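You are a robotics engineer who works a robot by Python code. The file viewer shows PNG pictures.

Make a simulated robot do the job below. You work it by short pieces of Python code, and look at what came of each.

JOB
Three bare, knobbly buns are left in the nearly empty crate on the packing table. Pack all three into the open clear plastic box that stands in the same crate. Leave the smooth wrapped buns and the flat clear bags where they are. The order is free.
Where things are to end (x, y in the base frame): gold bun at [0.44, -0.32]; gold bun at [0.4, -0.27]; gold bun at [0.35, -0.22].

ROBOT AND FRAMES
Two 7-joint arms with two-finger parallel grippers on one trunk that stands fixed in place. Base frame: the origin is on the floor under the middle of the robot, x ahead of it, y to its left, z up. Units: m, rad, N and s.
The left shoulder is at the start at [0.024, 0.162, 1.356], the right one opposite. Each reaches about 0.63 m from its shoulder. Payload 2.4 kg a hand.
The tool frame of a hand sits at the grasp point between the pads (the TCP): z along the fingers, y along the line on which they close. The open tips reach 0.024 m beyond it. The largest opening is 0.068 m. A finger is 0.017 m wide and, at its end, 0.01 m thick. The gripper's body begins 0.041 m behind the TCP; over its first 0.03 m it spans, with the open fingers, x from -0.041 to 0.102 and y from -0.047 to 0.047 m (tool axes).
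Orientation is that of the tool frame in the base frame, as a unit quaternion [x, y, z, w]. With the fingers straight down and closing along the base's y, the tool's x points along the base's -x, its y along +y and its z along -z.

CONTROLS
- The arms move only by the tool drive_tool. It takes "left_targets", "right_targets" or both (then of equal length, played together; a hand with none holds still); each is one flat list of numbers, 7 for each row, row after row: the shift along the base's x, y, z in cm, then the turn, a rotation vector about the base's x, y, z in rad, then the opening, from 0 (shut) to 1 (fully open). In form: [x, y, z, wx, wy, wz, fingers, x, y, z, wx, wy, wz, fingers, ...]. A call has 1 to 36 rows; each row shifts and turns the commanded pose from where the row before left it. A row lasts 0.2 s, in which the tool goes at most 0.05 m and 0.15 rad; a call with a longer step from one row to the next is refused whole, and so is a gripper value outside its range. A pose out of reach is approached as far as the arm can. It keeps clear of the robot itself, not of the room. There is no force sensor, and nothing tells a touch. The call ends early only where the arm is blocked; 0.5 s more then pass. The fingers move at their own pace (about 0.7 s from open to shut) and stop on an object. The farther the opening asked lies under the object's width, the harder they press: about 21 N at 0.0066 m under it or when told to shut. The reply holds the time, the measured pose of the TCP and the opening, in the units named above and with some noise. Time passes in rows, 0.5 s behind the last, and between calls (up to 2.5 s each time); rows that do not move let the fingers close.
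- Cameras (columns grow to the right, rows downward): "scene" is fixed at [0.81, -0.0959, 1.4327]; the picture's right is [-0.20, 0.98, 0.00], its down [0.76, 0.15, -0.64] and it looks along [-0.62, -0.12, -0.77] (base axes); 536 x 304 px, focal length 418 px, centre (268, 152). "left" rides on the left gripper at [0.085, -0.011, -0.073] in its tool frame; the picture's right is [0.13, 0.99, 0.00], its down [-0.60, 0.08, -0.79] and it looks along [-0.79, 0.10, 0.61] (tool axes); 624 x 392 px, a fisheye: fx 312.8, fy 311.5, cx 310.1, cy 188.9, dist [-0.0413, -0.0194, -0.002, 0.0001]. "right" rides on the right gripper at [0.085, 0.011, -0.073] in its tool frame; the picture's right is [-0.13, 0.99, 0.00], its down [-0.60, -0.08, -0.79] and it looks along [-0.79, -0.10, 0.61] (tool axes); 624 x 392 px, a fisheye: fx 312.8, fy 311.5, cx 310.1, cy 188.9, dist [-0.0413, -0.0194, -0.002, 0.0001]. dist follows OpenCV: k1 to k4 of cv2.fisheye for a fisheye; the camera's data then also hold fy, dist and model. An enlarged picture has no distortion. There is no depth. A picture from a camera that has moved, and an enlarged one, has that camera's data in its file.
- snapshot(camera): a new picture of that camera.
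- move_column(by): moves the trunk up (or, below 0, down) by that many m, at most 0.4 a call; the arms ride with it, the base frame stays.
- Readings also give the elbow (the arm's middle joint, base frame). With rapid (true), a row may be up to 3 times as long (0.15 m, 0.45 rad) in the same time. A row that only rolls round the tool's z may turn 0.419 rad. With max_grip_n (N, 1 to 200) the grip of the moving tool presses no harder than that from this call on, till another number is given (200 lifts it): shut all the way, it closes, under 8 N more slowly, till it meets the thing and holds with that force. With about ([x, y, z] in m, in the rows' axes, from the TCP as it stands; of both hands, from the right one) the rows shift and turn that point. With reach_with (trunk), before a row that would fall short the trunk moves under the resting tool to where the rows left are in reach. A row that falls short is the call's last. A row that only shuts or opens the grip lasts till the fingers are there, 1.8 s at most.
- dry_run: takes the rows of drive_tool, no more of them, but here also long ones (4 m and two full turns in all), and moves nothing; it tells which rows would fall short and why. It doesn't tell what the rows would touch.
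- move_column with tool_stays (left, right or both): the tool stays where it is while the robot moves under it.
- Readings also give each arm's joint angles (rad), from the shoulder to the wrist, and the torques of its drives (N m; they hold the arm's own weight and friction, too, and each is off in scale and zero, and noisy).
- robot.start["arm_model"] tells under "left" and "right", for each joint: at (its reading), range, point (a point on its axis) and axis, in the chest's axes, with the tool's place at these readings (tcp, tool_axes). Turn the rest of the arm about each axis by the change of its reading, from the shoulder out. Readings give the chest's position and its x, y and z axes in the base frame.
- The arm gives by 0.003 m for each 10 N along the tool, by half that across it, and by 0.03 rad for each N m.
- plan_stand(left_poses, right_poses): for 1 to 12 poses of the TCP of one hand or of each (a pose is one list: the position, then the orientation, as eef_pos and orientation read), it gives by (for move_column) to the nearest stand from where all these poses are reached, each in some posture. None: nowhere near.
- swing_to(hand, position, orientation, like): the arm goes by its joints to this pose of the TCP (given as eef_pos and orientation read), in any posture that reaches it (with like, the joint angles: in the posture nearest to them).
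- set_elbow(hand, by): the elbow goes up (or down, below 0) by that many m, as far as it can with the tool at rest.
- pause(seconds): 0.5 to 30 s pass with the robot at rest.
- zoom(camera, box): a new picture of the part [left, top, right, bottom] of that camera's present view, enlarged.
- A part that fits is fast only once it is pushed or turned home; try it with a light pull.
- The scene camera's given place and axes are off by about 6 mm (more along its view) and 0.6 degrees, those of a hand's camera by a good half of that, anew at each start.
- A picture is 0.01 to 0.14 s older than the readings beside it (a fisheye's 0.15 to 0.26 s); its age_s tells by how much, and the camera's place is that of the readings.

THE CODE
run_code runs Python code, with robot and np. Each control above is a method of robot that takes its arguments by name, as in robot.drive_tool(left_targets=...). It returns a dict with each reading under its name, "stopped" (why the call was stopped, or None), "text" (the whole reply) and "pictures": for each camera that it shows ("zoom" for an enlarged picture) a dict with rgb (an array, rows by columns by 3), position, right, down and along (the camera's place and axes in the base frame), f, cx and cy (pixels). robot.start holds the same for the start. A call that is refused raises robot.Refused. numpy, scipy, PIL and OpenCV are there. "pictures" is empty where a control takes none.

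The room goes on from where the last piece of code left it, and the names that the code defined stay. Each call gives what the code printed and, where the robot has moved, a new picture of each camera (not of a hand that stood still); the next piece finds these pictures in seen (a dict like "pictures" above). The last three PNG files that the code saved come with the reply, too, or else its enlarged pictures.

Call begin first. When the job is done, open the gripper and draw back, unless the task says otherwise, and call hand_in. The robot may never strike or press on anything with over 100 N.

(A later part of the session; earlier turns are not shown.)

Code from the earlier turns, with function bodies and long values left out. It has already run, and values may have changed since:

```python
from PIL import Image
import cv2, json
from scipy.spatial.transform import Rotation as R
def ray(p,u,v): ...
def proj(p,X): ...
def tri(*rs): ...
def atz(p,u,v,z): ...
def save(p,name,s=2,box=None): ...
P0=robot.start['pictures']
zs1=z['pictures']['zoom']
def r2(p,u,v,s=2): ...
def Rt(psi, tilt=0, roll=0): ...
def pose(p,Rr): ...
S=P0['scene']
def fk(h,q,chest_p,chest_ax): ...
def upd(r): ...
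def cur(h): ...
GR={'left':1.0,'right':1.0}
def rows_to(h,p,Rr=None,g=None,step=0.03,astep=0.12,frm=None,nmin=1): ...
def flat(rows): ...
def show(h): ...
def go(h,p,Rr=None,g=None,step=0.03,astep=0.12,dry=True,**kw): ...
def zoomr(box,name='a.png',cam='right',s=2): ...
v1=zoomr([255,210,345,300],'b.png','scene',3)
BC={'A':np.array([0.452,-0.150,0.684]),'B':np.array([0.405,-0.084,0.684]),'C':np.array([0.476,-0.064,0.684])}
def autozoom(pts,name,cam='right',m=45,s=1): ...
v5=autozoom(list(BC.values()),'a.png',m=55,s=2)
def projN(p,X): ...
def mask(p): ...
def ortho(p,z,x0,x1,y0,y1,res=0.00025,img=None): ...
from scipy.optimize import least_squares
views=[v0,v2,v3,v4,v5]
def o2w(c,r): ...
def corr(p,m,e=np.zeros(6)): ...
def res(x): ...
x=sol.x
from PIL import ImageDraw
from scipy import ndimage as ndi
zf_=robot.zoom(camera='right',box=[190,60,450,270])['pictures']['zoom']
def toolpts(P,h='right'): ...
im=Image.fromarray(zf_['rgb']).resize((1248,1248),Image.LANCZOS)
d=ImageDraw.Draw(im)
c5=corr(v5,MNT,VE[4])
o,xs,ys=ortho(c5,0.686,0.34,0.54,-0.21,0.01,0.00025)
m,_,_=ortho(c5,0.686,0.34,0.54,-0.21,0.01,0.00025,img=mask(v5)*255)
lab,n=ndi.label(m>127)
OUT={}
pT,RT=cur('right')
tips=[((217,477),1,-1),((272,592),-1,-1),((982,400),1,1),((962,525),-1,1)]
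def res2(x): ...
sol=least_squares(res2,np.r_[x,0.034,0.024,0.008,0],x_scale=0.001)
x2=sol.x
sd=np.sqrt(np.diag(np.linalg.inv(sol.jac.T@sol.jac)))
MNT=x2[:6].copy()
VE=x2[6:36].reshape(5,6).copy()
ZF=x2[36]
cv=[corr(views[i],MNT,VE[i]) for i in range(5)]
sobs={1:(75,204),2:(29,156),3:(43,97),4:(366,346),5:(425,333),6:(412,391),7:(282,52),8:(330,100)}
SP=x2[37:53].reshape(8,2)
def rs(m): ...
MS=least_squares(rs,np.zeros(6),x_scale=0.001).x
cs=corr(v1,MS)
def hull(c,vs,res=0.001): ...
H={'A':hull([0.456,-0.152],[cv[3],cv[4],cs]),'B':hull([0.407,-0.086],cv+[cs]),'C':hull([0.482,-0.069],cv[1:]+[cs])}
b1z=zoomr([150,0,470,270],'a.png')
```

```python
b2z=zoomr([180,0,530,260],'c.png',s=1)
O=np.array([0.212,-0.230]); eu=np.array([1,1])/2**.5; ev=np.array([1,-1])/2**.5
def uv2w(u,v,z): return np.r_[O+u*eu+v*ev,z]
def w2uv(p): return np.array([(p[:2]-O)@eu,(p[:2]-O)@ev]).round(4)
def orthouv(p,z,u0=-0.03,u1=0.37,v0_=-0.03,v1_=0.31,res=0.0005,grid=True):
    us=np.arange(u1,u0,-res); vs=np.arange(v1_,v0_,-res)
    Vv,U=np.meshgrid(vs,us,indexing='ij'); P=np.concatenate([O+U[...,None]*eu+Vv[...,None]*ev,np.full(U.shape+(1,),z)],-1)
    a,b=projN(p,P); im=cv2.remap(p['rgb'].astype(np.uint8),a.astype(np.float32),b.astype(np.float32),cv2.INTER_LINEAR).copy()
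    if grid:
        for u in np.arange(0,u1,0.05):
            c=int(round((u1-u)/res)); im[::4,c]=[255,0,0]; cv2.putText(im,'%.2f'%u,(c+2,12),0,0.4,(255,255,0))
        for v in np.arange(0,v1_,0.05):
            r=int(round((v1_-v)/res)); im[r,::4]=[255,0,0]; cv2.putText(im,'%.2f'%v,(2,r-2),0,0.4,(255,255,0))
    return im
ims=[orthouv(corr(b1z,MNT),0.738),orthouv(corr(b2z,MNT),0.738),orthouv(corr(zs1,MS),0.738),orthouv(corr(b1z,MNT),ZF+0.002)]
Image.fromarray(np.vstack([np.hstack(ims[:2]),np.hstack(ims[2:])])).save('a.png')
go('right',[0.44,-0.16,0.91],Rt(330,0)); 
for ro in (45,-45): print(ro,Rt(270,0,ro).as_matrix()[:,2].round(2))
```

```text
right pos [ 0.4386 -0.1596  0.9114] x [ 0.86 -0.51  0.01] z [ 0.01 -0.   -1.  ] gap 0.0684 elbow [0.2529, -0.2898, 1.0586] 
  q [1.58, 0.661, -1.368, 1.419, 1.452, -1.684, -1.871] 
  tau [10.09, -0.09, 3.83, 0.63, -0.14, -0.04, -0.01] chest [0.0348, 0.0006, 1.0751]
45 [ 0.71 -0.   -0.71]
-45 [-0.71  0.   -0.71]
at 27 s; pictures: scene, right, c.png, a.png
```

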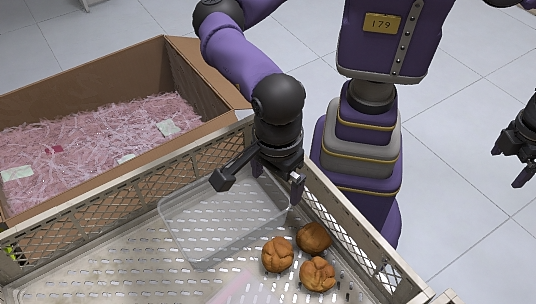

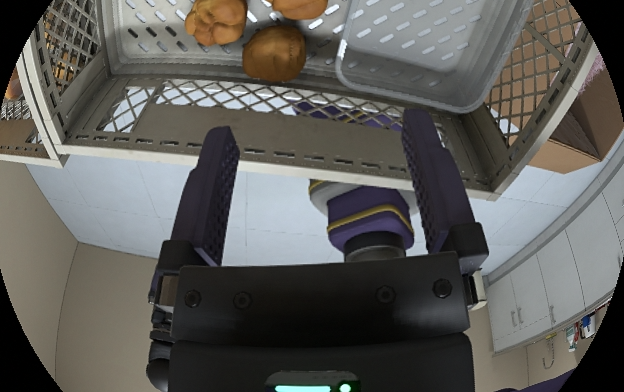

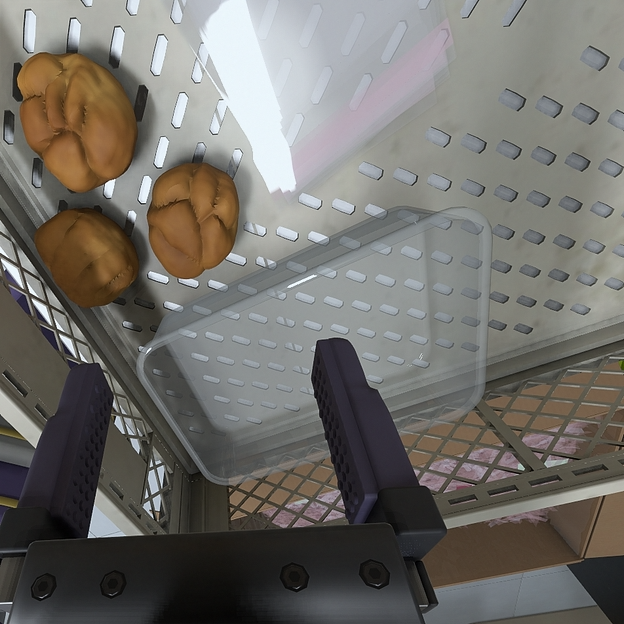

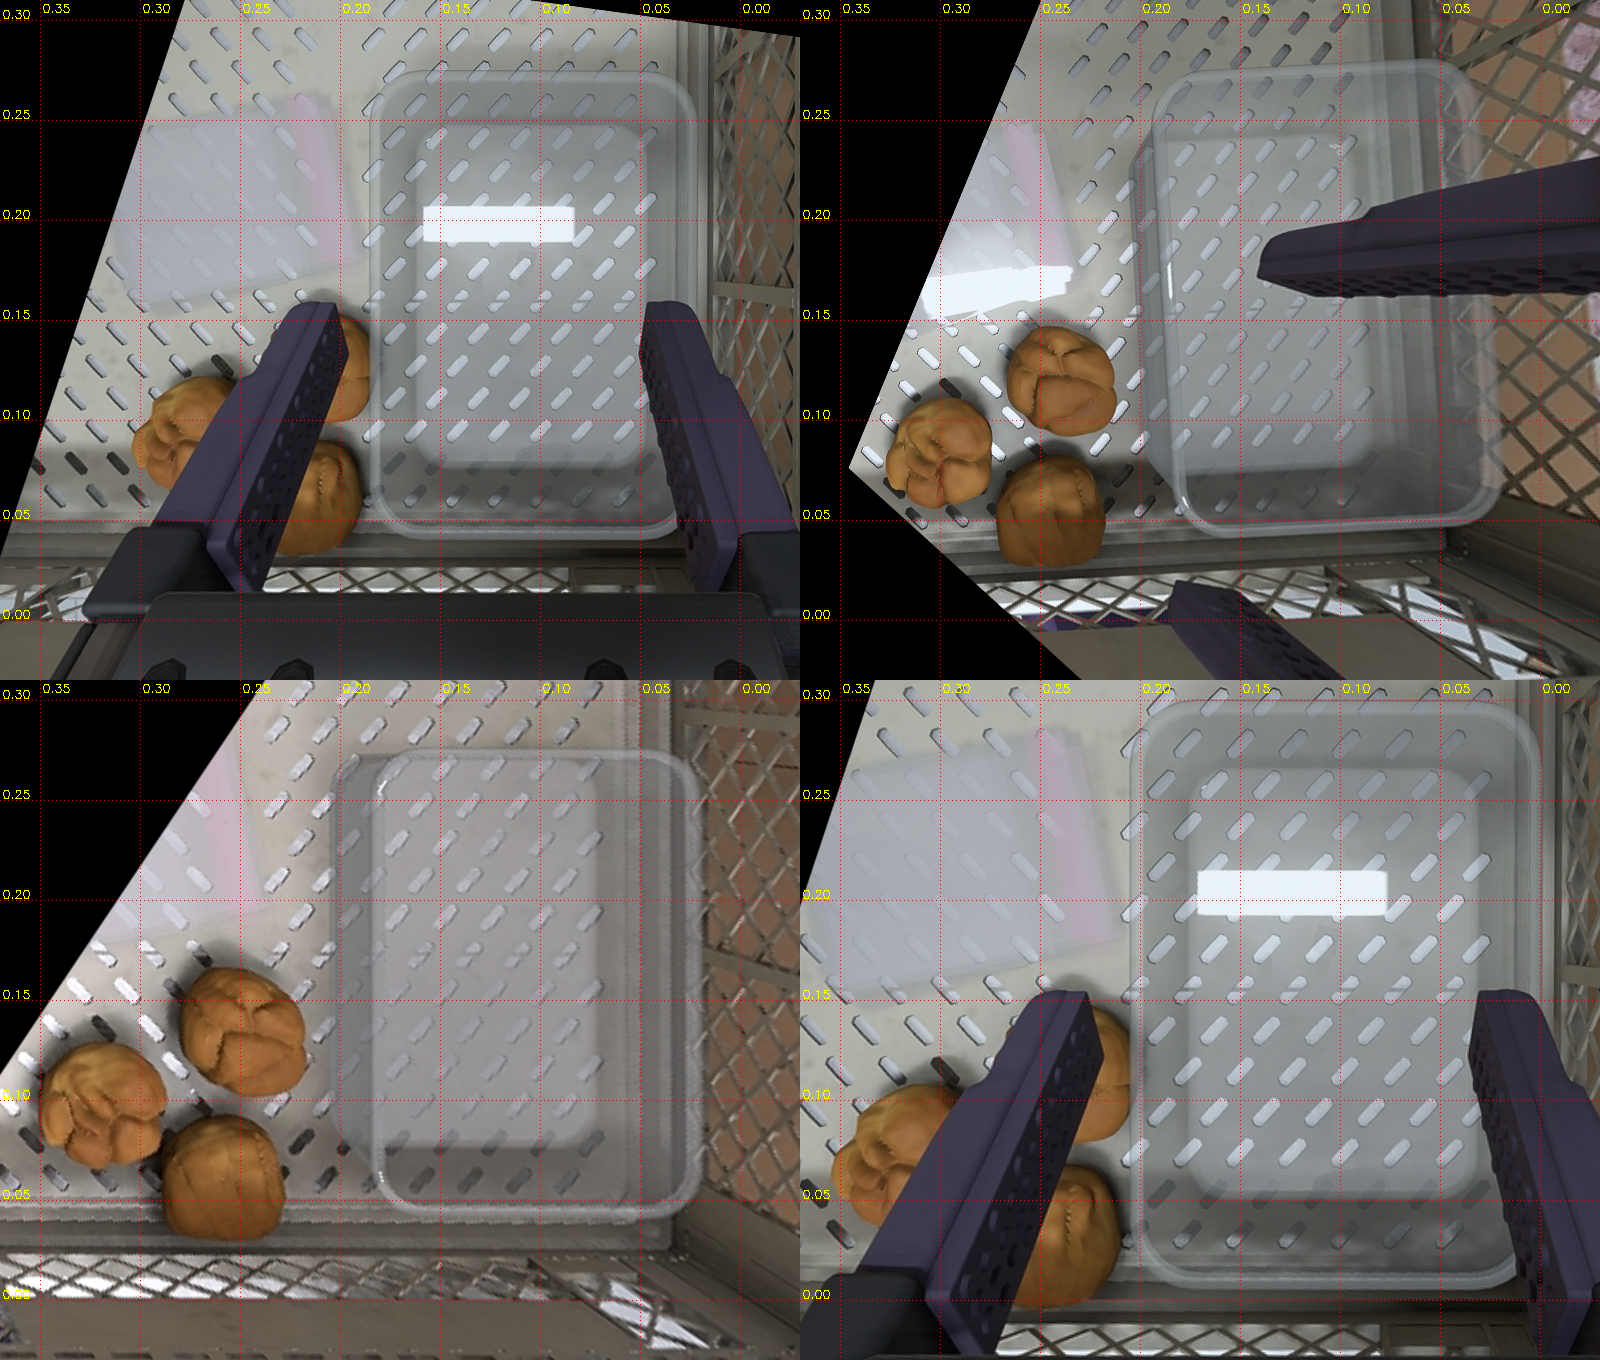

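```python
def profile(name,plane='xz',off=0):
    upd(robot.pause(seconds=0.5))
    p,Rr=cur('right'); c=proj(S,p+Rr.apply([0.02,0,-0.08]))
    q=corr(robot.zoom(camera='scene',box=[int(max(0,c[0]-90)),int(max(0,c[1]-90)),int(min(536,c[0]+90)),int(min(304,c[1]+90))])['pictures']['zoom'],MS)
    res=0.0003; a=np.arange(-0.08,0.13,res); b=np.arange(-0.22,0.04,res); Bz,Aa=np.meshgrid(b,a,indexing='ij')
    P=np.stack([Aa,0*Aa+off,Bz],-1) if plane=='xz' else np.stack([0*Aa+off,Aa,Bz],-1)
    u,v=projN(q,p+Rr.apply(P.reshape(-1,3)).reshape(P.shape))
    im=cv2.remap(q['rgb'],u.astype(np.float32),v.astype(np.float32),cv2.INTER_CUBIC); im=(255*(im/255.)**0.6).astype(np.uint8)
    for t in np.arange(-0.08,0.13,0.02):
        c_=int(round((t+0.08)/res)); im[::5,c_]=[255,0,0]; cv2.putText(im,'%.2f'%t,(c_+2,12),0,0.4,(255,255,0))
    for t in np.arange(-0.22,0.04,0.02):
        r_=int(round((t+0.22)/res)); im[r_,::5]=[255,0,0]; cv2.putText(im,'%.2f'%t,(2,r_-2),0,0.4,(255,255,0))
    return im
go('right',[0.50,-0.15,0.93],Rt(270,0,50)); i1=profile('a')
R2=Rt(270,0,50)*R.from_euler('z',90,degrees=True); print(R2.as_matrix().round(2))
go('right',[0.50,-0.15,0.95],R2); i2=profile('b','yz',-0.01)
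Image.fromarray(np.hstack([i1,i2])).save('a.png')
```

```text
right pos [ 0.5004 -0.1499  0.9297] x [ 0.   -1.   -0.01] z [ 0.77  0.01 -0.64] gap 0.0684 elbow [0.2222, -0.3233, 1.0196] 
  q [1.344, 0.817, -1.253, 1.841, 0.613, -1.203, -0.496] 
  tau [8.57, 1.7, 4.46, 1.27, -0.53, 0.27, -0.04] chest [0.036, 0.0007, 1.0736]
[[-0.64  0.    0.77]
 [ 0.    1.   -0.  ]
 [-0.77 -0.   -0.64]]
right pos [ 0.5004 -0.1499  0.9492] x [-0.64 -0.   -0.77] z [ 0.77 -0.01 -0.64] gap 0.0684 elbow [0.2229, -0.2976, 0.9736] 
  q [1.094, 0.684, -0.827, 1.848, 0.525, -1.401, 0.82] 
  tau [9.14, 2.05, 3.84, 1.76, -0.46, 0.35, -0.01] chest [0.0353, 0.0016, 1.0742]
at 34 s; pictures: scene, right, a.png
```

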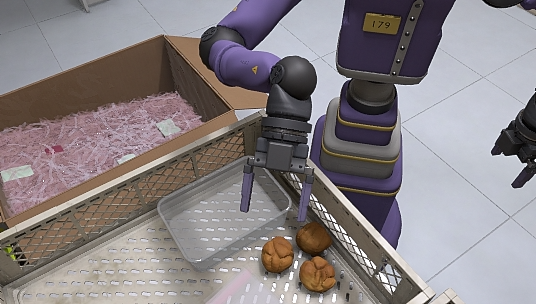

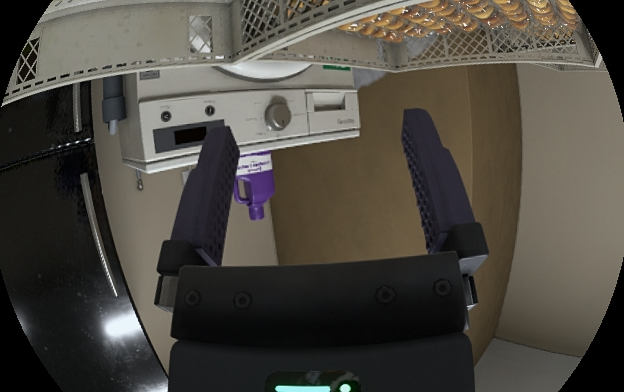

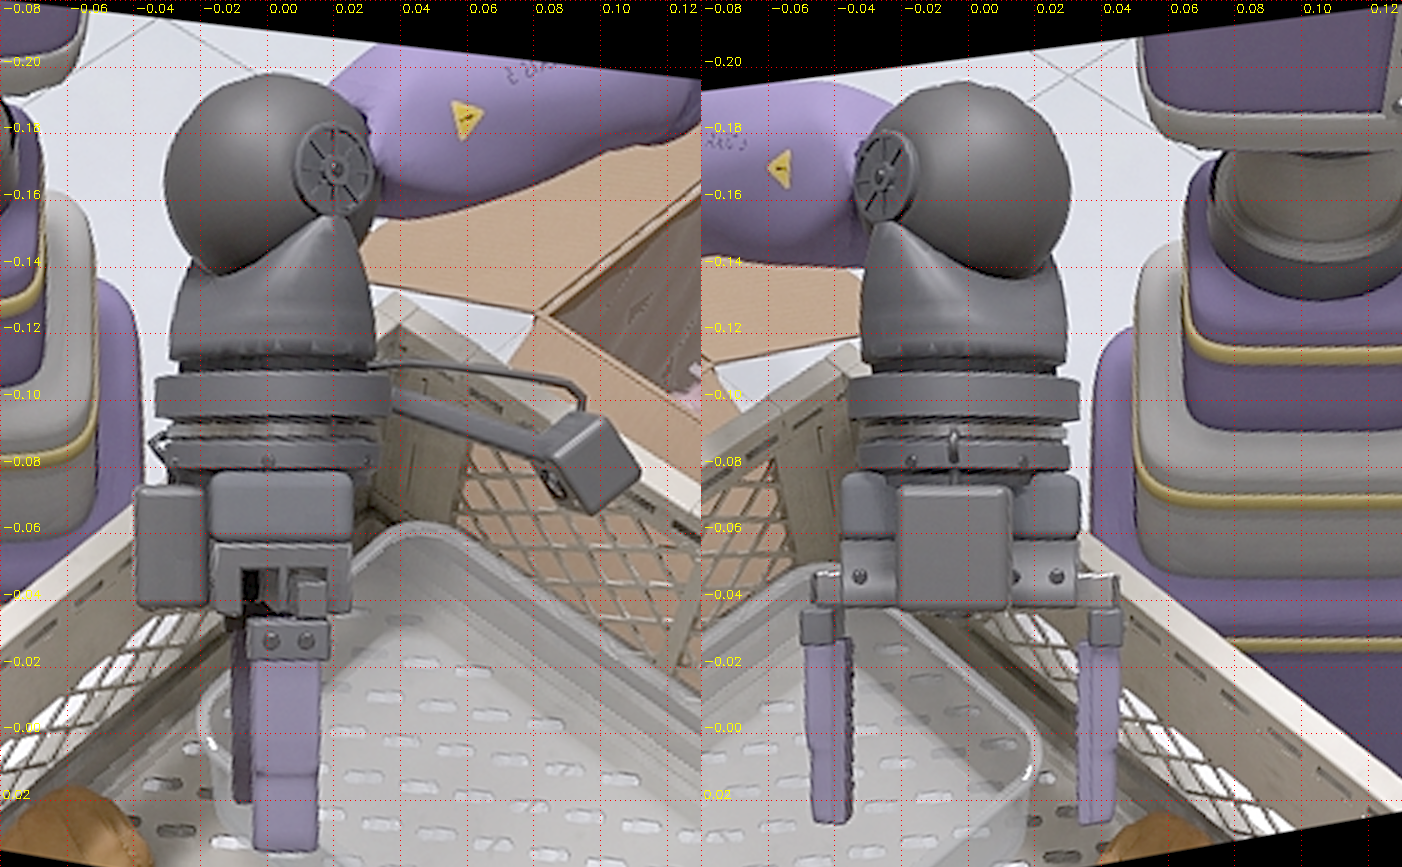

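```python
go('right',[0.45,-0.14,0.90],Rt(240,-10))
r=upd(robot.move_column(by=-0.07,tool_stays='right')); show('right'); show('left'); print(r['stopped'])
def snap(cam='right'):
    upd(robot.pause(seconds=0.5)); return robot.snapshot(camera=cam)['pictures'][cam]
go('right',[0.45,-0.10,0.88],Rt(240,15)); w1=snap(); w1z=zoomr([170,0,470,270],'b.png',s=1)
go('right',[0.46,-0.12,0.88],Rt(300,10)); w2=snap(); w2z=zoomr([150,0,470,270],'c.png',s=1)
kw=dict(u0=0.12,u1=0.44,v0_=-0.05,v1_=0.17,res=0.0005)
ims=[orthouv(corr(q,m),0.808,**kw) for q,m in ((w1,MNT),(w2,MNT),(zs1,MS),(P0['right'],MNT))]
Image.fromarray(np.vstack([np.hstack(ims[:2]),np.hstack(ims[2:])])).save('a.png')
```

```text
right pos [ 0.4512 -0.1393  0.9013] x [-0.49 -0.86 -0.17] z [ 0.08  0.15 -0.99] gap 0.0684 elbow [0.2493, -0.2797, 1.0084] 
  q [1.314, 0.6, -0.977, 1.421, 1.26, -1.712, -0.367] 
  tau [9.96, 0.73, 3.64, 1.88, -0.05, 0.04, 0.08] chest [0.0357, 0.0017, 1.0742]
right pos [ 0.4511 -0.1403  0.8999] x [-0.49 -0.85 -0.17] z [ 0.08  0.15 -0.98] gap 0.0684 elbow [0.2701, -0.2828, 0.9691] 
  q [1.506, 0.607, -0.923, 1.473, 1.36, -1.881, -0.291] 
  tau [9.14, 0.11, 3.44, 1.02, -0.1, 0.1, -0.01] chest [0.0462, 0.0006, 1.0068]
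left pos [0.2508 0.251  0.7503] x [-0.35  0.94 -0.  ] z [-0. -0. -1.] gap 0.0678 elbow [0.0913, 0.3993, 0.972] 
  q [0.325, 1.477, -0.557, 2.37, 1.213, -1.361, -0.349] 
  tau [2.62, 5.44, 3.45, 0.84, -0.07, -0.07, -0.07] chest [0.0462, 0.0006, 1.0068]
None
right pos [ 0.4499 -0.0998  0.8807] x [-0.48 -0.84  0.26] z [-0.12 -0.23 -0.97] gap 0.0684 elbow [0.2897, -0.2023, 1.0603] 
  q [2.033, 0.265, -1.932, 1.121, 1.871, -1.696, -0.265] 
  tau [9.82, -0.27, 3.35, -0.92, -0.1, -0.28, -0.01] chest [0.0475, 0.0017, 1.0045]
right pos [ 0.459  -0.1201  0.8824] x [ 0.49 -0.85  0.17] z [ 0.09 -0.15 -0.98] gap 0.0684 elbow [0.2805, -0.2483, 1.062] 
  q [2.012, 0.473, -1.84, 1.396, 1.67, -1.539, -1.206] 
  tau [9.62, -0.24, 3.93, -0.64, -0.13, -0.11, 0.07] chest [0.0465, 0.0006, 1.0099]
Traceback (most recent call last):
  File "code22", line 9, in <module>
    ims=[orthouv(corr(q,m),0.808,**kw) for q,m in ((w1,MNT),(w2,MNT),(zs1,MS),(P0['right'],MNT))]
         ~~~~~~~^^^^^^^^^^^^^^^^^^^^^^
  File "code20", line 12, in orthouv
    c=int(round((u1-u)/res)); im[::4,c]=[255,0,0]; cv2.putText(im,'%.2f'%u,(c+2,12),0,0.4,(255,255,0))
                              ~~^^^^^^^
IndexError: index 880 is out of bounds for axis 1 with size 640
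at 44 s; pictures: scene, right, left, b.png, c.png
```

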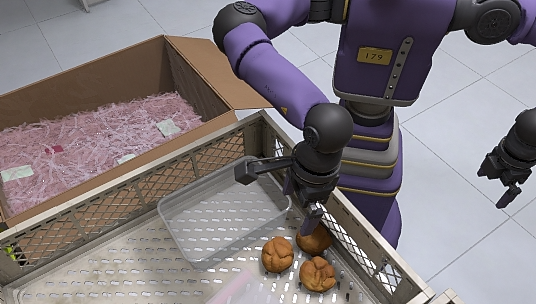

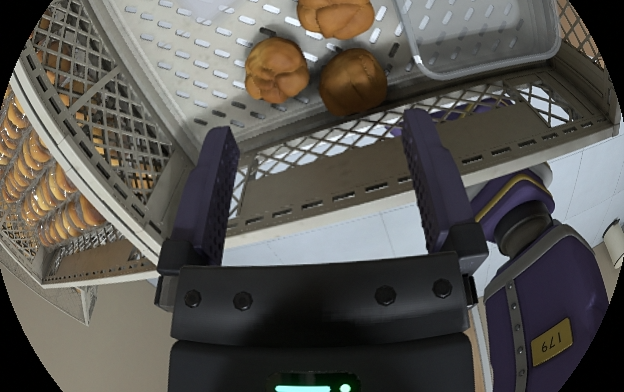

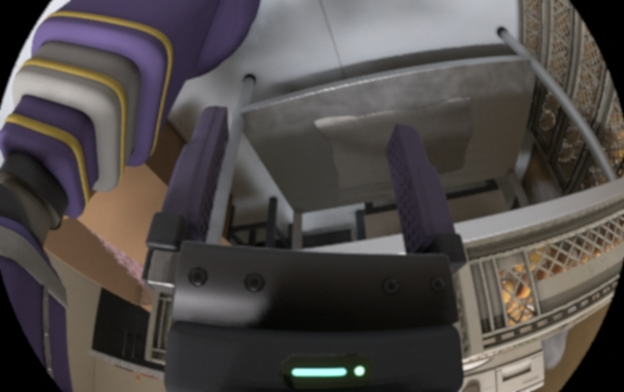

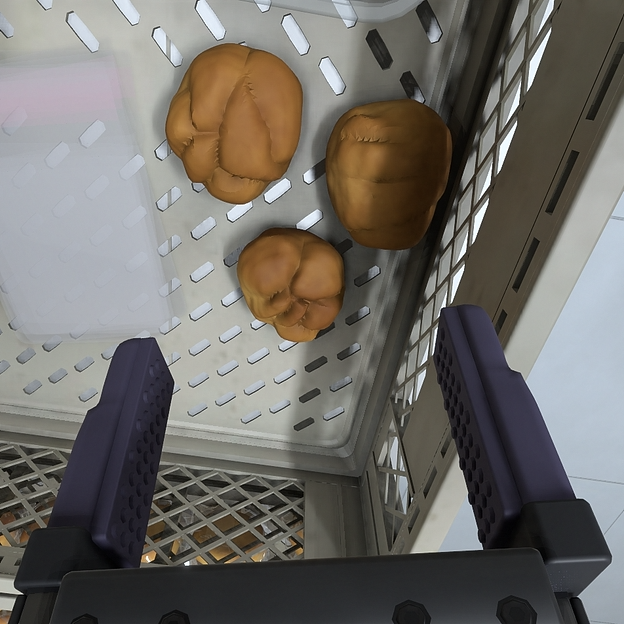

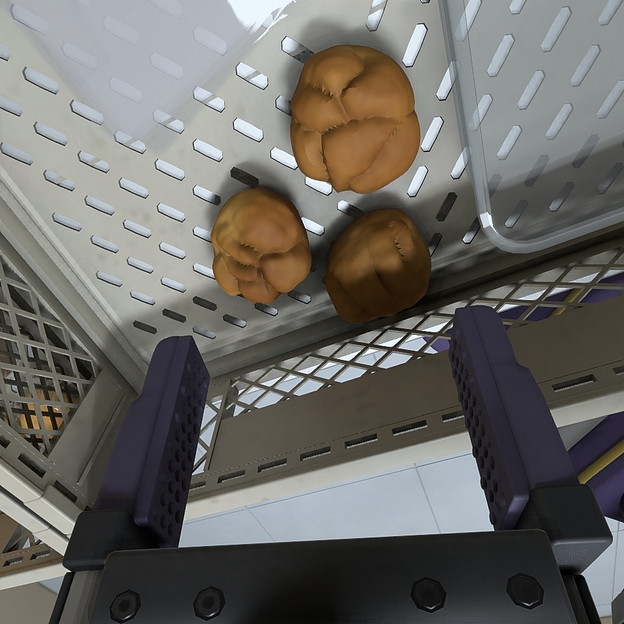

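```python
def orthouv(p,z,u0=-0.03,u1=0.37,v0_=-0.03,v1_=0.31,res=0.0005,grid=0.05):
    us=np.arange(u1,u0,-res); vs=np.arange(v1_,v0_,-res)
    Vv,U=np.meshgrid(vs,us,indexing='ij'); P=np.concatenate([O+U[...,None]*eu+Vv[...,None]*ev,np.full(U.shape+(1,),z)],-1)
    a,b=projN(p,P); im=cv2.remap(p['rgb'].astype(np.uint8),a.astype(np.float32),b.astype(np.float32),cv2.INTER_LINEAR).copy()
    if grid:
        for u in np.arange(-0.2,u1,grid):
            c=int(round((u1-u)/res))
            if 0<=c<im.shape[1]: im[::4,c]=[255,0,0]; cv2.putText(im,'%.2f'%u,(c+2,12),0,0.4,(255,255,0))
        for v in np.arange(-0.2,v1_,grid):
            r=int(round((v1_-v)/res))
            if 0<=r<im.shape[0]: im[r,::4]=[255,0,0]; cv2.putText(im,'%.2f'%v,(2,r-2),0,0.4,(255,255,0))
    return im
kw=dict(u0=0.12,u1=0.48,v0_=-0.05,v1_=0.17,res=0.0005)
ims=[orthouv(corr(q,m),0.808,**kw) for q,m in ((w1,MNT),(w2,MNT),(S,MS),(P0['right'],MNT))]
Image.fromarray(np.vstack([np.hstack(ims[:2]),np.hstack(ims[2:])])).save('a.png')
kw=dict(u0=0.16,u1=0.38,v0_=-0.02,v1_=0.17,res=0.0003,grid=0.02)
ims=[orthouv(q,ZF,**kw) for q in (corr(w1z,MNT),corr(w2z,MNT),cv[4],corr(b2z,MNT))]
Image.fromarray(np.vstack([np.hstack(ims[:2]),np.hstack(ims[2:])])).save('b.png')
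```

```text
at 44 s; pictures: a.png, b.png
```

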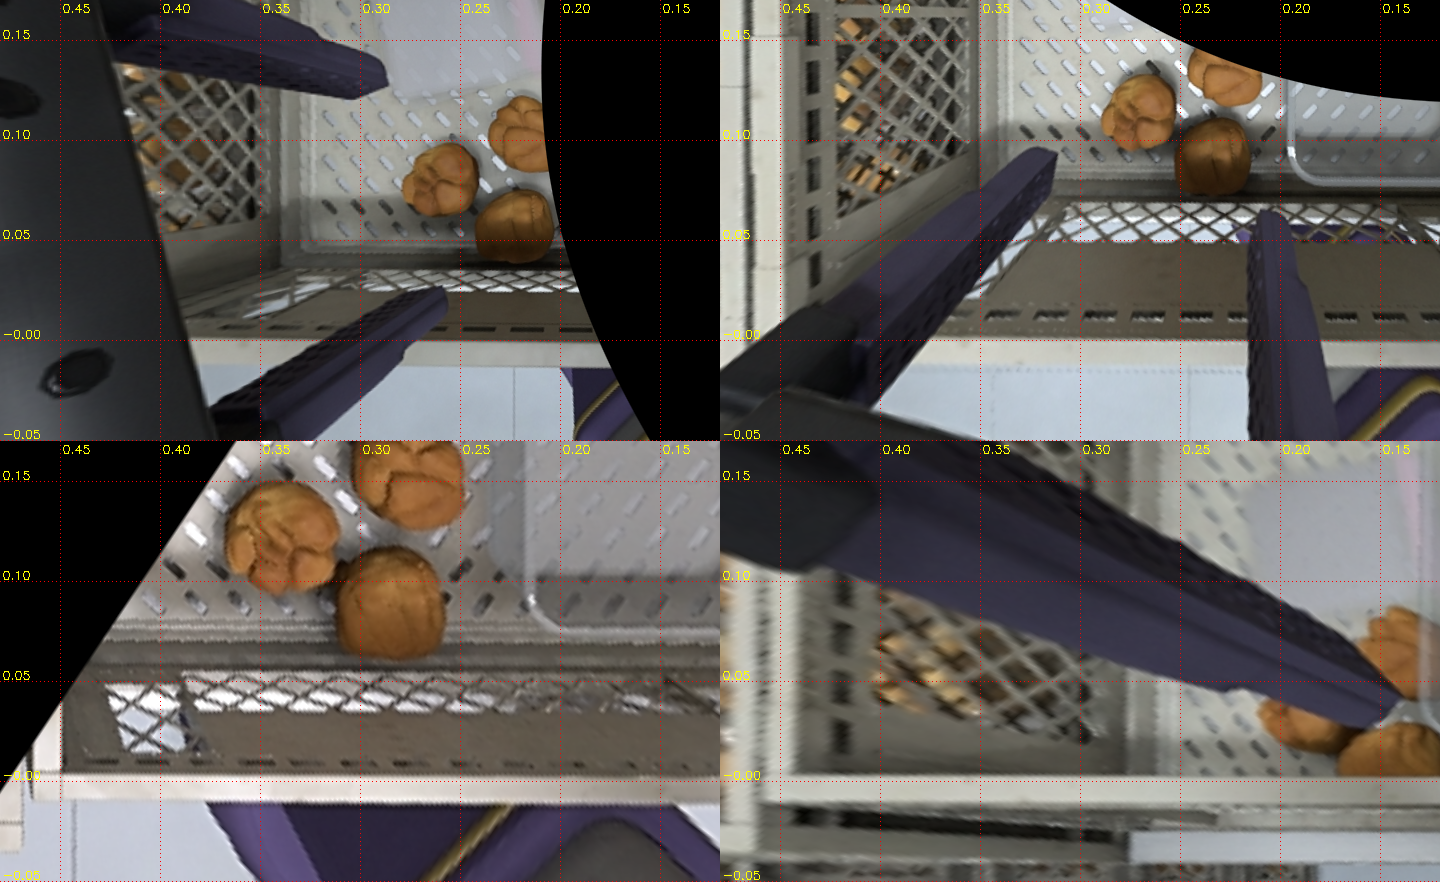

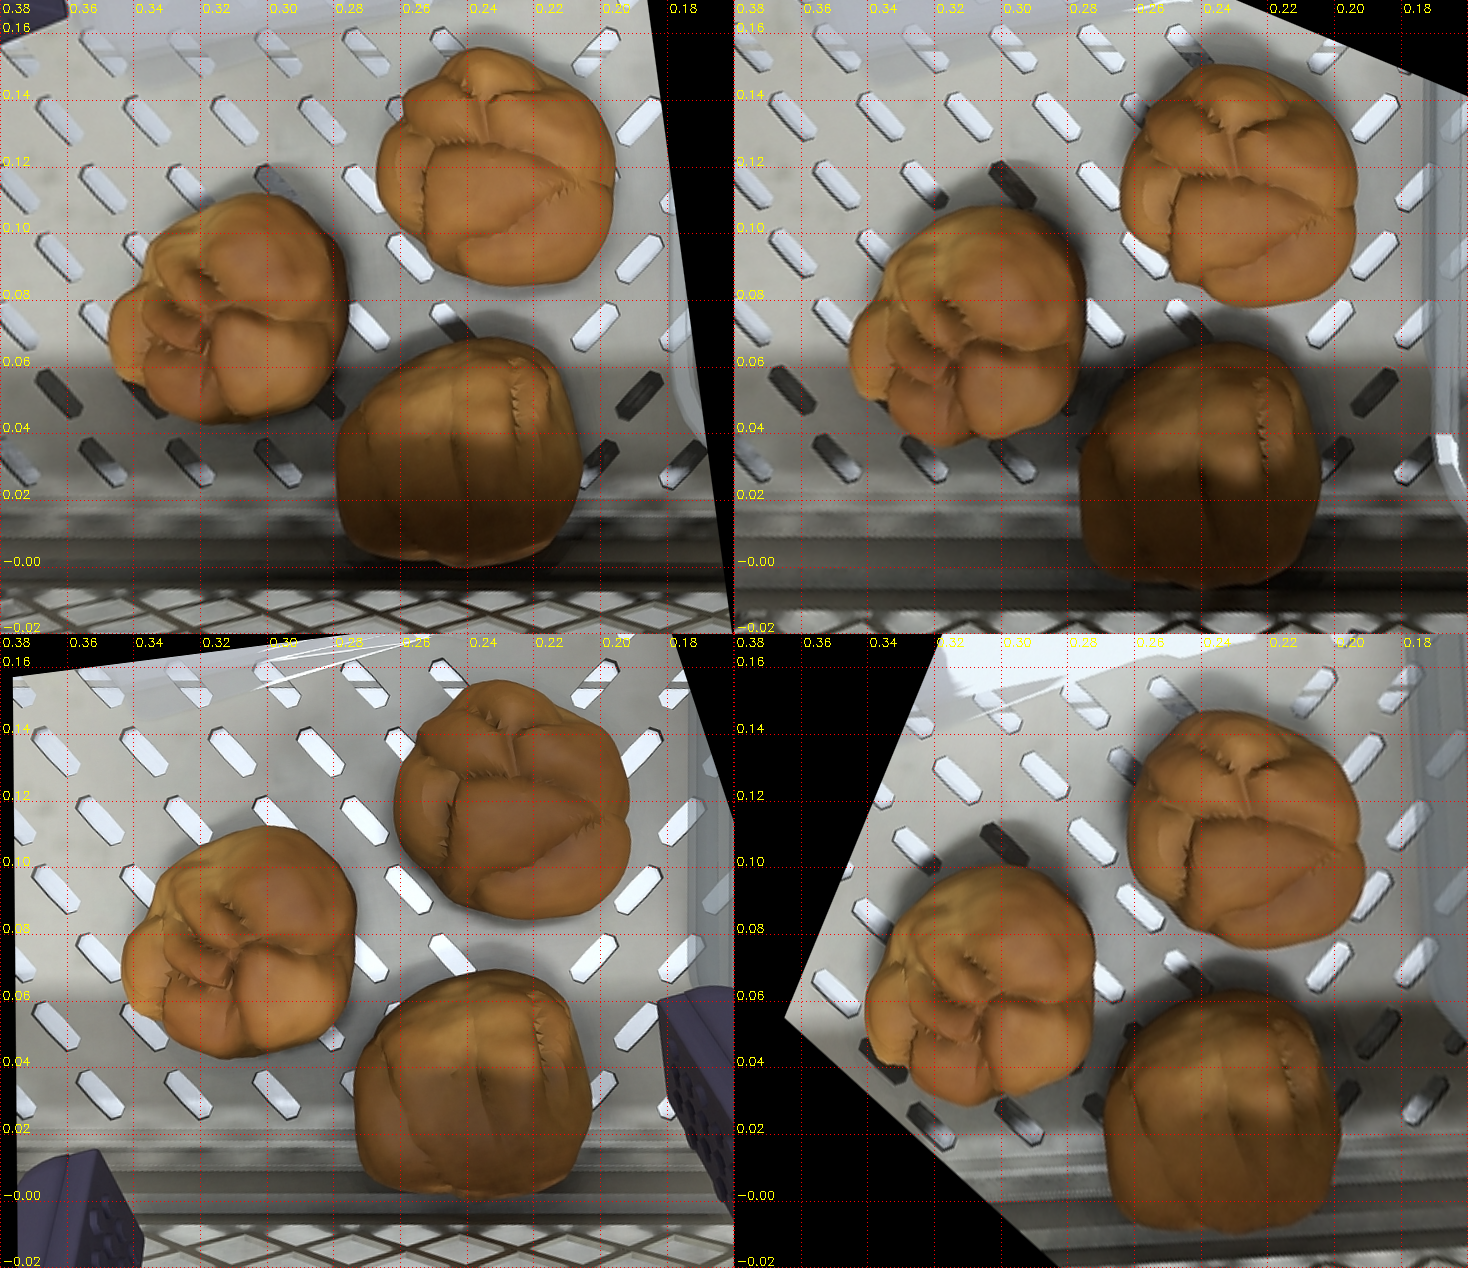

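```python
def boxpts(x0,x1,y0,y1,z0,z1,s=0.005):
    return np.array(np.meshgrid(np.linspace(x0,x1,max(2,int((x1-x0)/s)+1)),np.linspace(y0,y1,max(2,int((y1-y0)/s)+1)),np.linspace(z0,z1,max(2,int((z1-z0)/s)+1)))).reshape(3,-1).T
def gpts(hg=0.035):
    a=np.linspace(0,2*np.pi,24)
    return {'fing':np.vstack([boxpts(-.01,.01,s*hg if s>0 else -hg-.011,hg+.011 if s>0 else -hg,-.026,.024) for s in (1,-1)]),
     'mount':np.vstack([boxpts(-.012,.012,hg if s>0 else -hg-.012,hg+.012 if s>0 else -hg,-.052,-.026) for s in (1,-1)]),
     'rail':boxpts(-.021,.021,-.036,.036,-.08,-.041),'motor':boxpts(-.041,-.02,-.017,.017,-.077,-.041),
     'wrist':np.array([[.036*np.cos(t),.036*np.sin(t),z] for t in a for z in np.arange(-.19,-.08,.005)]),
     'cam':np.vstack([boxpts(.08,.112,-.008,.03,-.1,-.066),boxpts(.035,.085,0,.02,-.11,-.085)])}
def clear(p,Rr,hg=0.035,hulls=()):
    out={}
    for k,P in gpts(hg).items():
        W=np.array(p)+Rr.apply(P); u=(W[:,:2]-O)@eu; v=(W[:,:2]-O)@ev; z=W[:,2]
        dz=np.maximum(z-0.81,0); din=np.minimum(np.minimum(u,0.447-u),v-0.002)
        dw=np.where(dz>0,np.hypot(np.maximum(din,0),dz),din).min()
        qx=np.abs(u-0.103)-(0.079-0.02); qy=np.abs(v-0.158)-(0.114-0.02)
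        sdv=np.hypot(np.maximum(qx,0),np.maximum(qy,0))+np.minimum(np.maximum(qx,qy),0)-0.02
        db=np.hypot(np.maximum(np.abs(sdv)-0.004,0),np.maximum(z-0.74,0)).min()
        out[k]='w%d b%d f%d'%(dw*1000,db*1000,(z.min()-ZF)*1000)
        if k=='fing':
            from scipy.spatial import cKDTree
            for h in hulls: out[k]+=' %s%d'%(h,1000*cKDTree(H[h][H[h][:,2]<0.71]).query(W)[0].min())
    return out
print('A',clear([0.4557,-0.152,0.697],Rt(193),hulls='BC'))
print('C',clear([0.481,-0.0695,0.697],Rt(245,0,0),hulls='B'))
print('B',clear(uv2w(0.239,0.04,0.697),Rt(315,-18)))
print('put',clear(uv2w(0.1,0.227,0.70),Rt(315)),clear(uv2w(0.1,0.088,0.70),Rt(315,-18)))
go('right',[0.4557,-0.152,0.86],Rt(193)); 
print(robot.dry_run(right_targets=flat(rows_to('right',[0.4557,-0.152,0.697],Rt(193))))['text'])
go('right',[0.4557,-0.152,0.78],Rt(193),step=0.02); 
```

```text
A {'fing': 'w70 b8 f6 B5 C11', 'mount': 'w68 b6 f56', 'rail': 'w73 b4 f71', 'motor': 'w111 b49 f71', 'wrist': 'w79 b42 f115', 'cam': 'w30 b22 f96'}
C {'fing': 'w28 b95 f6 B5', 'mount': 'w26 b93 f56', 'rail': 'w33 b86 f71', 'motor': 'w44 b131 f71', 'wrist': 'w38 b91 f115', 'cam': 'w67 b23 f96'}
B {'fing': 'w21 b7 f4', 'mount': 'w34 b5 f51', 'rail': 'w30 b16 f62', 'motor': 'w11 b43 f75', 'wrist': 'w30 b38 f99', 'cam': 'w97 b22 f58'}
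put {'fing': 'w54 b26 f9', 'mount': 'w53 b25 f59', 'rail': 'w64 b20 f74', 'motor': 'w83 b55 f74', 'wrist': 'w64 b45 f118', 'cam': 'w69 b40 f99'} {'fing': 'w53 b23 f7', 'mount': 'w52 b24 f54', 'rail': 'w63 b33 f65', 'motor': 'w59 b17 f78', 'wrist': 'w64 b53 f102', 'cam': 'w69 b41 f61'}
right pos [ 0.455  -0.1519  0.859 ] x [-0.98 -0.22  0.  ] z [ 0. -0. -1.] gap 0.0684 elbow [0.2679, -0.2774, 1.0481] 
  q [1.951, 0.607, -1.857, 1.365, 1.773, -1.449, 0.499] 
  tau [10.23, 0.21, 4.03, -0.21, -0.09, 0.01, 0.04] chest [0.046, 0.0012, 1.0131]
every row is in reach
right pos [ 0.457  -0.1516  0.7788] x [-0.97 -0.22  0.  ] z [ 0.   -0.01 -1.  ] gap 0.0684 elbow [0.2743, -0.2743, 1.0051] 
  q [1.765, 0.588, -1.868, 1.326, 1.656, -1.3, 0.499] 
  tau [9.96, 0.57, 4.01, -0.26, 0.02, -0.06, 0.01] chest [0.0465, 0.0008, 1.0089]
at 49 s; pictures: scene, right
```

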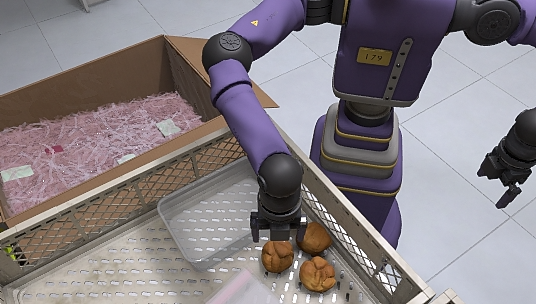

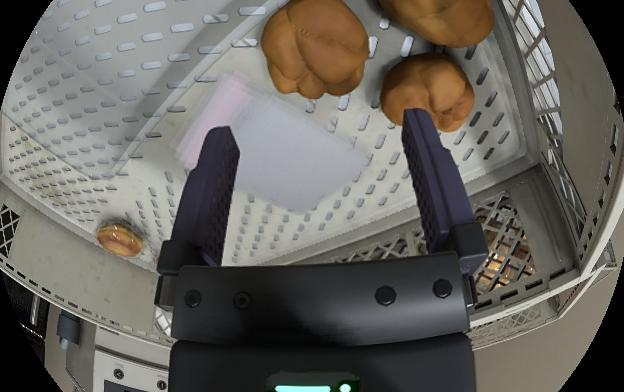

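```python
def aim(c,name='a.png',zplane=None):
    # c: bun centre (3D); ortho view in the tool's x-y plane through c
    upd(robot.pause(seconds=0.5)); p,Rr=cur('right')
    q0=robot.snapshot(camera='right')['pictures']['right']; uv=proj(corr(q0,MNT),c)
    q=corr(robot.zoom(camera='right',box=[int(uv[0]-130),int(max(0,uv[1]-110)),int(uv[0]+130),int(max(0,uv[1]-110)+260)])['pictures']['zoom'],MNT)
    ct=Rr.inv().apply(np.array(c)-p); res=0.00015
    a=np.arange(0.06,-0.06,-res); b=np.arange(-0.065,0.065,res); X,Y=np.meshgrid(a,b,indexing='ij')
    W=p+Rr.apply(np.stack([X,Y,0*X+ct[2]],-1).reshape(-1,3)).reshape(X.shape+(3,))
    u,v=projN(q,W); im=cv2.remap(q['rgb'],u.astype(np.float32),v.astype(np.float32),cv2.INTER_LINEAR)
    m=mask({'rgb':im}); lab,_=ndi.label(ndi.binary_opening(m,iterations=4)); l=lab[int((0.06-ct[0])/res),int((ct[1]+0.065)/res)]
    i,j=np.nonzero(lab==l); print('expected',ct.round(4),' y range %.4f %.4f mid %.4f width %.4f; x range %.4f %.4f'%(b[j].min(),b[j].max(),(b[j].min()+b[j].max())/2,np.ptp(b[j]),a[i].min(),a[i].max()),'x at extremes',a[i[j.argmin()]].round(4),a[i[j.argmax()]].round(4))
    for s in (-1,1):
        cv2.rectangle(im,(int((s*0.035+0.065)/res),int((0.06-0.009)/res)),(int((s*0.046+0.065)/res),int((0.06+0.009)/res)),(0,255,0),1)
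    raw=cv2.resize(q['rgb'],(800,800)); Image.fromarray(np.hstack([im[:800],raw[:im[:800].shape[0]]])).save(name)
    return (b[j].min()+b[j].max())/2
cA=np.array([0.4557,-0.152,0.683])
go('right',[0.4557,-0.152,0.742],Rt(193),step=0.015); aim(cA); show('right')
```

```text
right pos [ 0.4548 -0.1529  0.7426] x [-0.97 -0.23  0.  ] z [-0. -0. -1.] gap 0.0684 elbow [0.2752, -0.2687, 0.986] 
  q [1.723, 0.564, -1.934, 1.292, 1.656, -1.204, 0.483] 
  tau [10.09, 0.77, 3.78, 0.01, 0.02, -0.15, 0.04] chest [0.0479, 0.0015, 1.0044]
expected [-0.0012  0.0008  0.0595]  y range -0.0304 0.0362 mid 0.0029 width 0.0666; x range -0.0507 0.0299 x at extremes -0.0019 -0.0129
right pos [ 0.4549 -0.1533  0.7425] x [-0.97 -0.23  0.  ] z [-0.  0. -1.] gap 0.0684 elbow [0.2752, -0.2687, 0.986] 
  q [1.717, 0.564, -1.929, 1.283, 1.662, -1.204, 0.471] 
  tau [10.37, -0.24, 3.82, -0.38, -0.04, -0.12, 0.04] chest [0.0476, 0.0014, 1.0047]
at 50 s; pictures: scene, right, a.png
```

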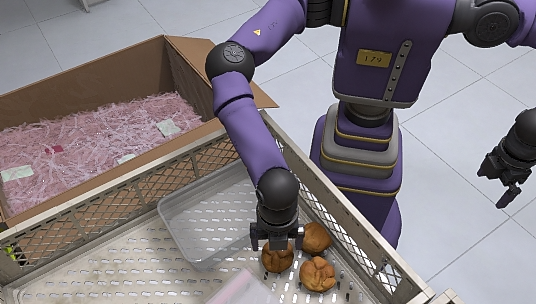

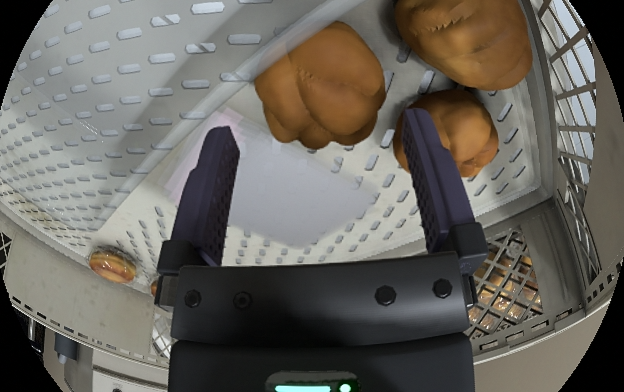

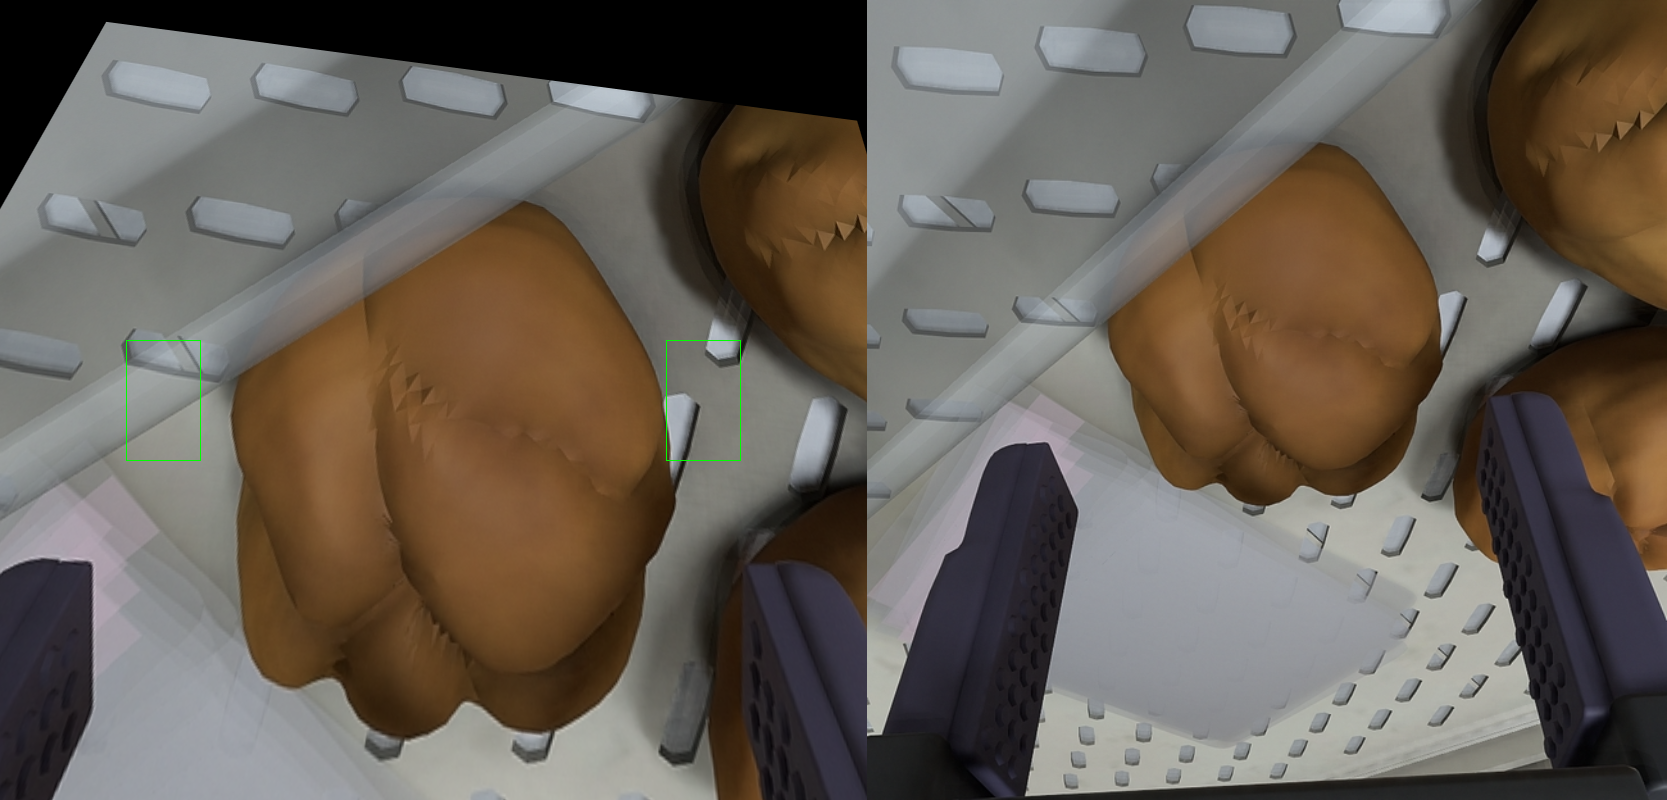

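```python
def rel(d,n=1,g=None,w=(0,0,0),h='right',tool=False,hold=0,**kw):
    if g is not None: GR[h]=g
    d=np.array(d,float)
    if tool: d=cur(h)[1].apply(d)
    rows=[list(d*100/n)+list(np.array(w)/n)+[GR[h]] for i in range(n)]+[[0]*6+[GR[h]]]*hold
    r=upd(robot.drive_tool(**{h+'_targets':flat(rows)},**kw))
    if r['stopped']: print('STOPPED',r['stopped'])
    show(h); return r
rel([0,0.0023,0],tool=True)
rel([0,0,-0.024],n=5); aim(cA)
```

```text
right pos [ 0.4551 -0.1513  0.7437] x [-0.97 -0.23  0.  ] z [-0.  0. -1.] gap 0.0684 elbow [0.2752, -0.2687, 0.986] 
  q [1.717, 0.562, -1.929, 1.292, 1.66, -1.204, 0.482] 
  tau [9.97, -0.26, 3.74, -0.11, -0.05, -0.07, 0.01] chest [0.0476, 0.0015, 1.0047]
right pos [ 0.4533 -0.1504  0.7196] x [-0.97 -0.23  0.  ] z [-0.  0. -1.] gap 0.0684 elbow [0.2772, -0.2636, 0.9725] 
  q [1.656, 0.536, -1.93, 1.239, 1.637, -1.161, 0.469] 
  tau [10.27, 0.87, 3.53, 0.1, -0.05, -0.06, 0.07] chest [0.0476, 0.0015, 1.0047]
expected [-0.0019 -0.0022  0.0368]  y range -0.0343 0.0320 mid -0.0011 width 0.0663; x range -0.0540 0.0267 x at extremes -0.0043 -0.0138
at 52 s; pictures: scene, right, a.png
```

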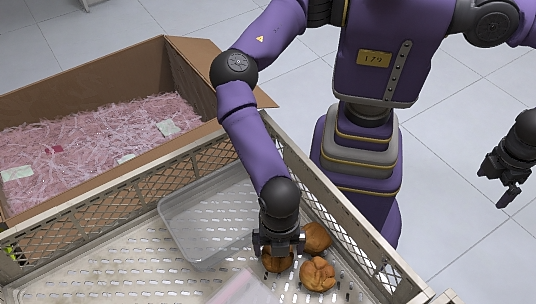

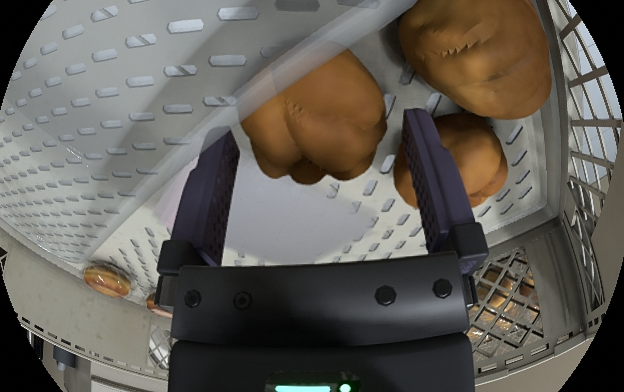

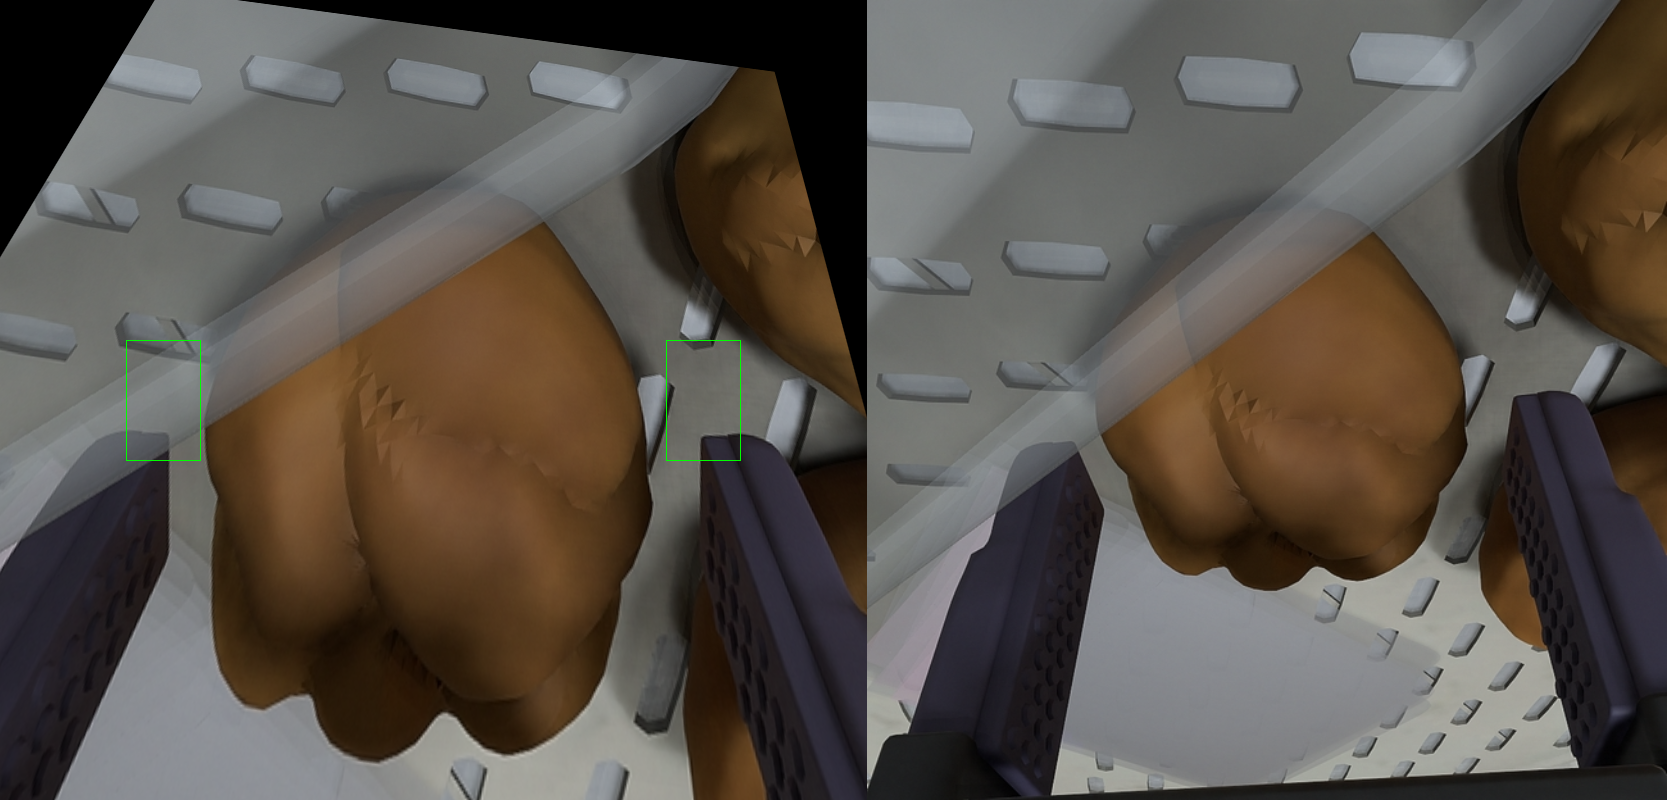

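```python
rel([-0.002,-0.0012,0.004],tool=True,n=2)
rel([0,0,-0.017],n=5); aim(cA)
```

```text
right pos [ 0.4558 -0.1499  0.7152] x [-0.97 -0.23  0.  ] z [-0.  0. -1.] gap 0.0684 elbow [0.2799, -0.2629, 0.9676] 
  q [1.641, 0.525, -1.929, 1.21, 1.637, -1.154, 0.452] 
  tau [10.37, 0.82, 3.57, 0.11, -0.06, -0.03, 0.02] chest [0.0476, 0.0015, 1.0047]
right pos [ 0.4569 -0.1514  0.6984] x [-0.97 -0.23  0.  ] z [-0.  0. -1.] gap 0.0684 elbow [0.278, -0.2565, 0.9592] 
  q [1.593, 0.503, -1.925, 1.154, 1.628, -1.124, 0.428] 
  tau [9.68, 0.02, 3.63, -0.31, -0.03, -0.02, 0.01] chest [0.0476, 0.0015, 1.0047]
expected [ 0.0014 -0.0003  0.0155]  y range -0.0650 0.0649 mid -0.0001 width 0.1299; x range -0.0598 0.0600 x at extremes 0.06 0.06
at 56 s; pictures: scene, right, a.png
```

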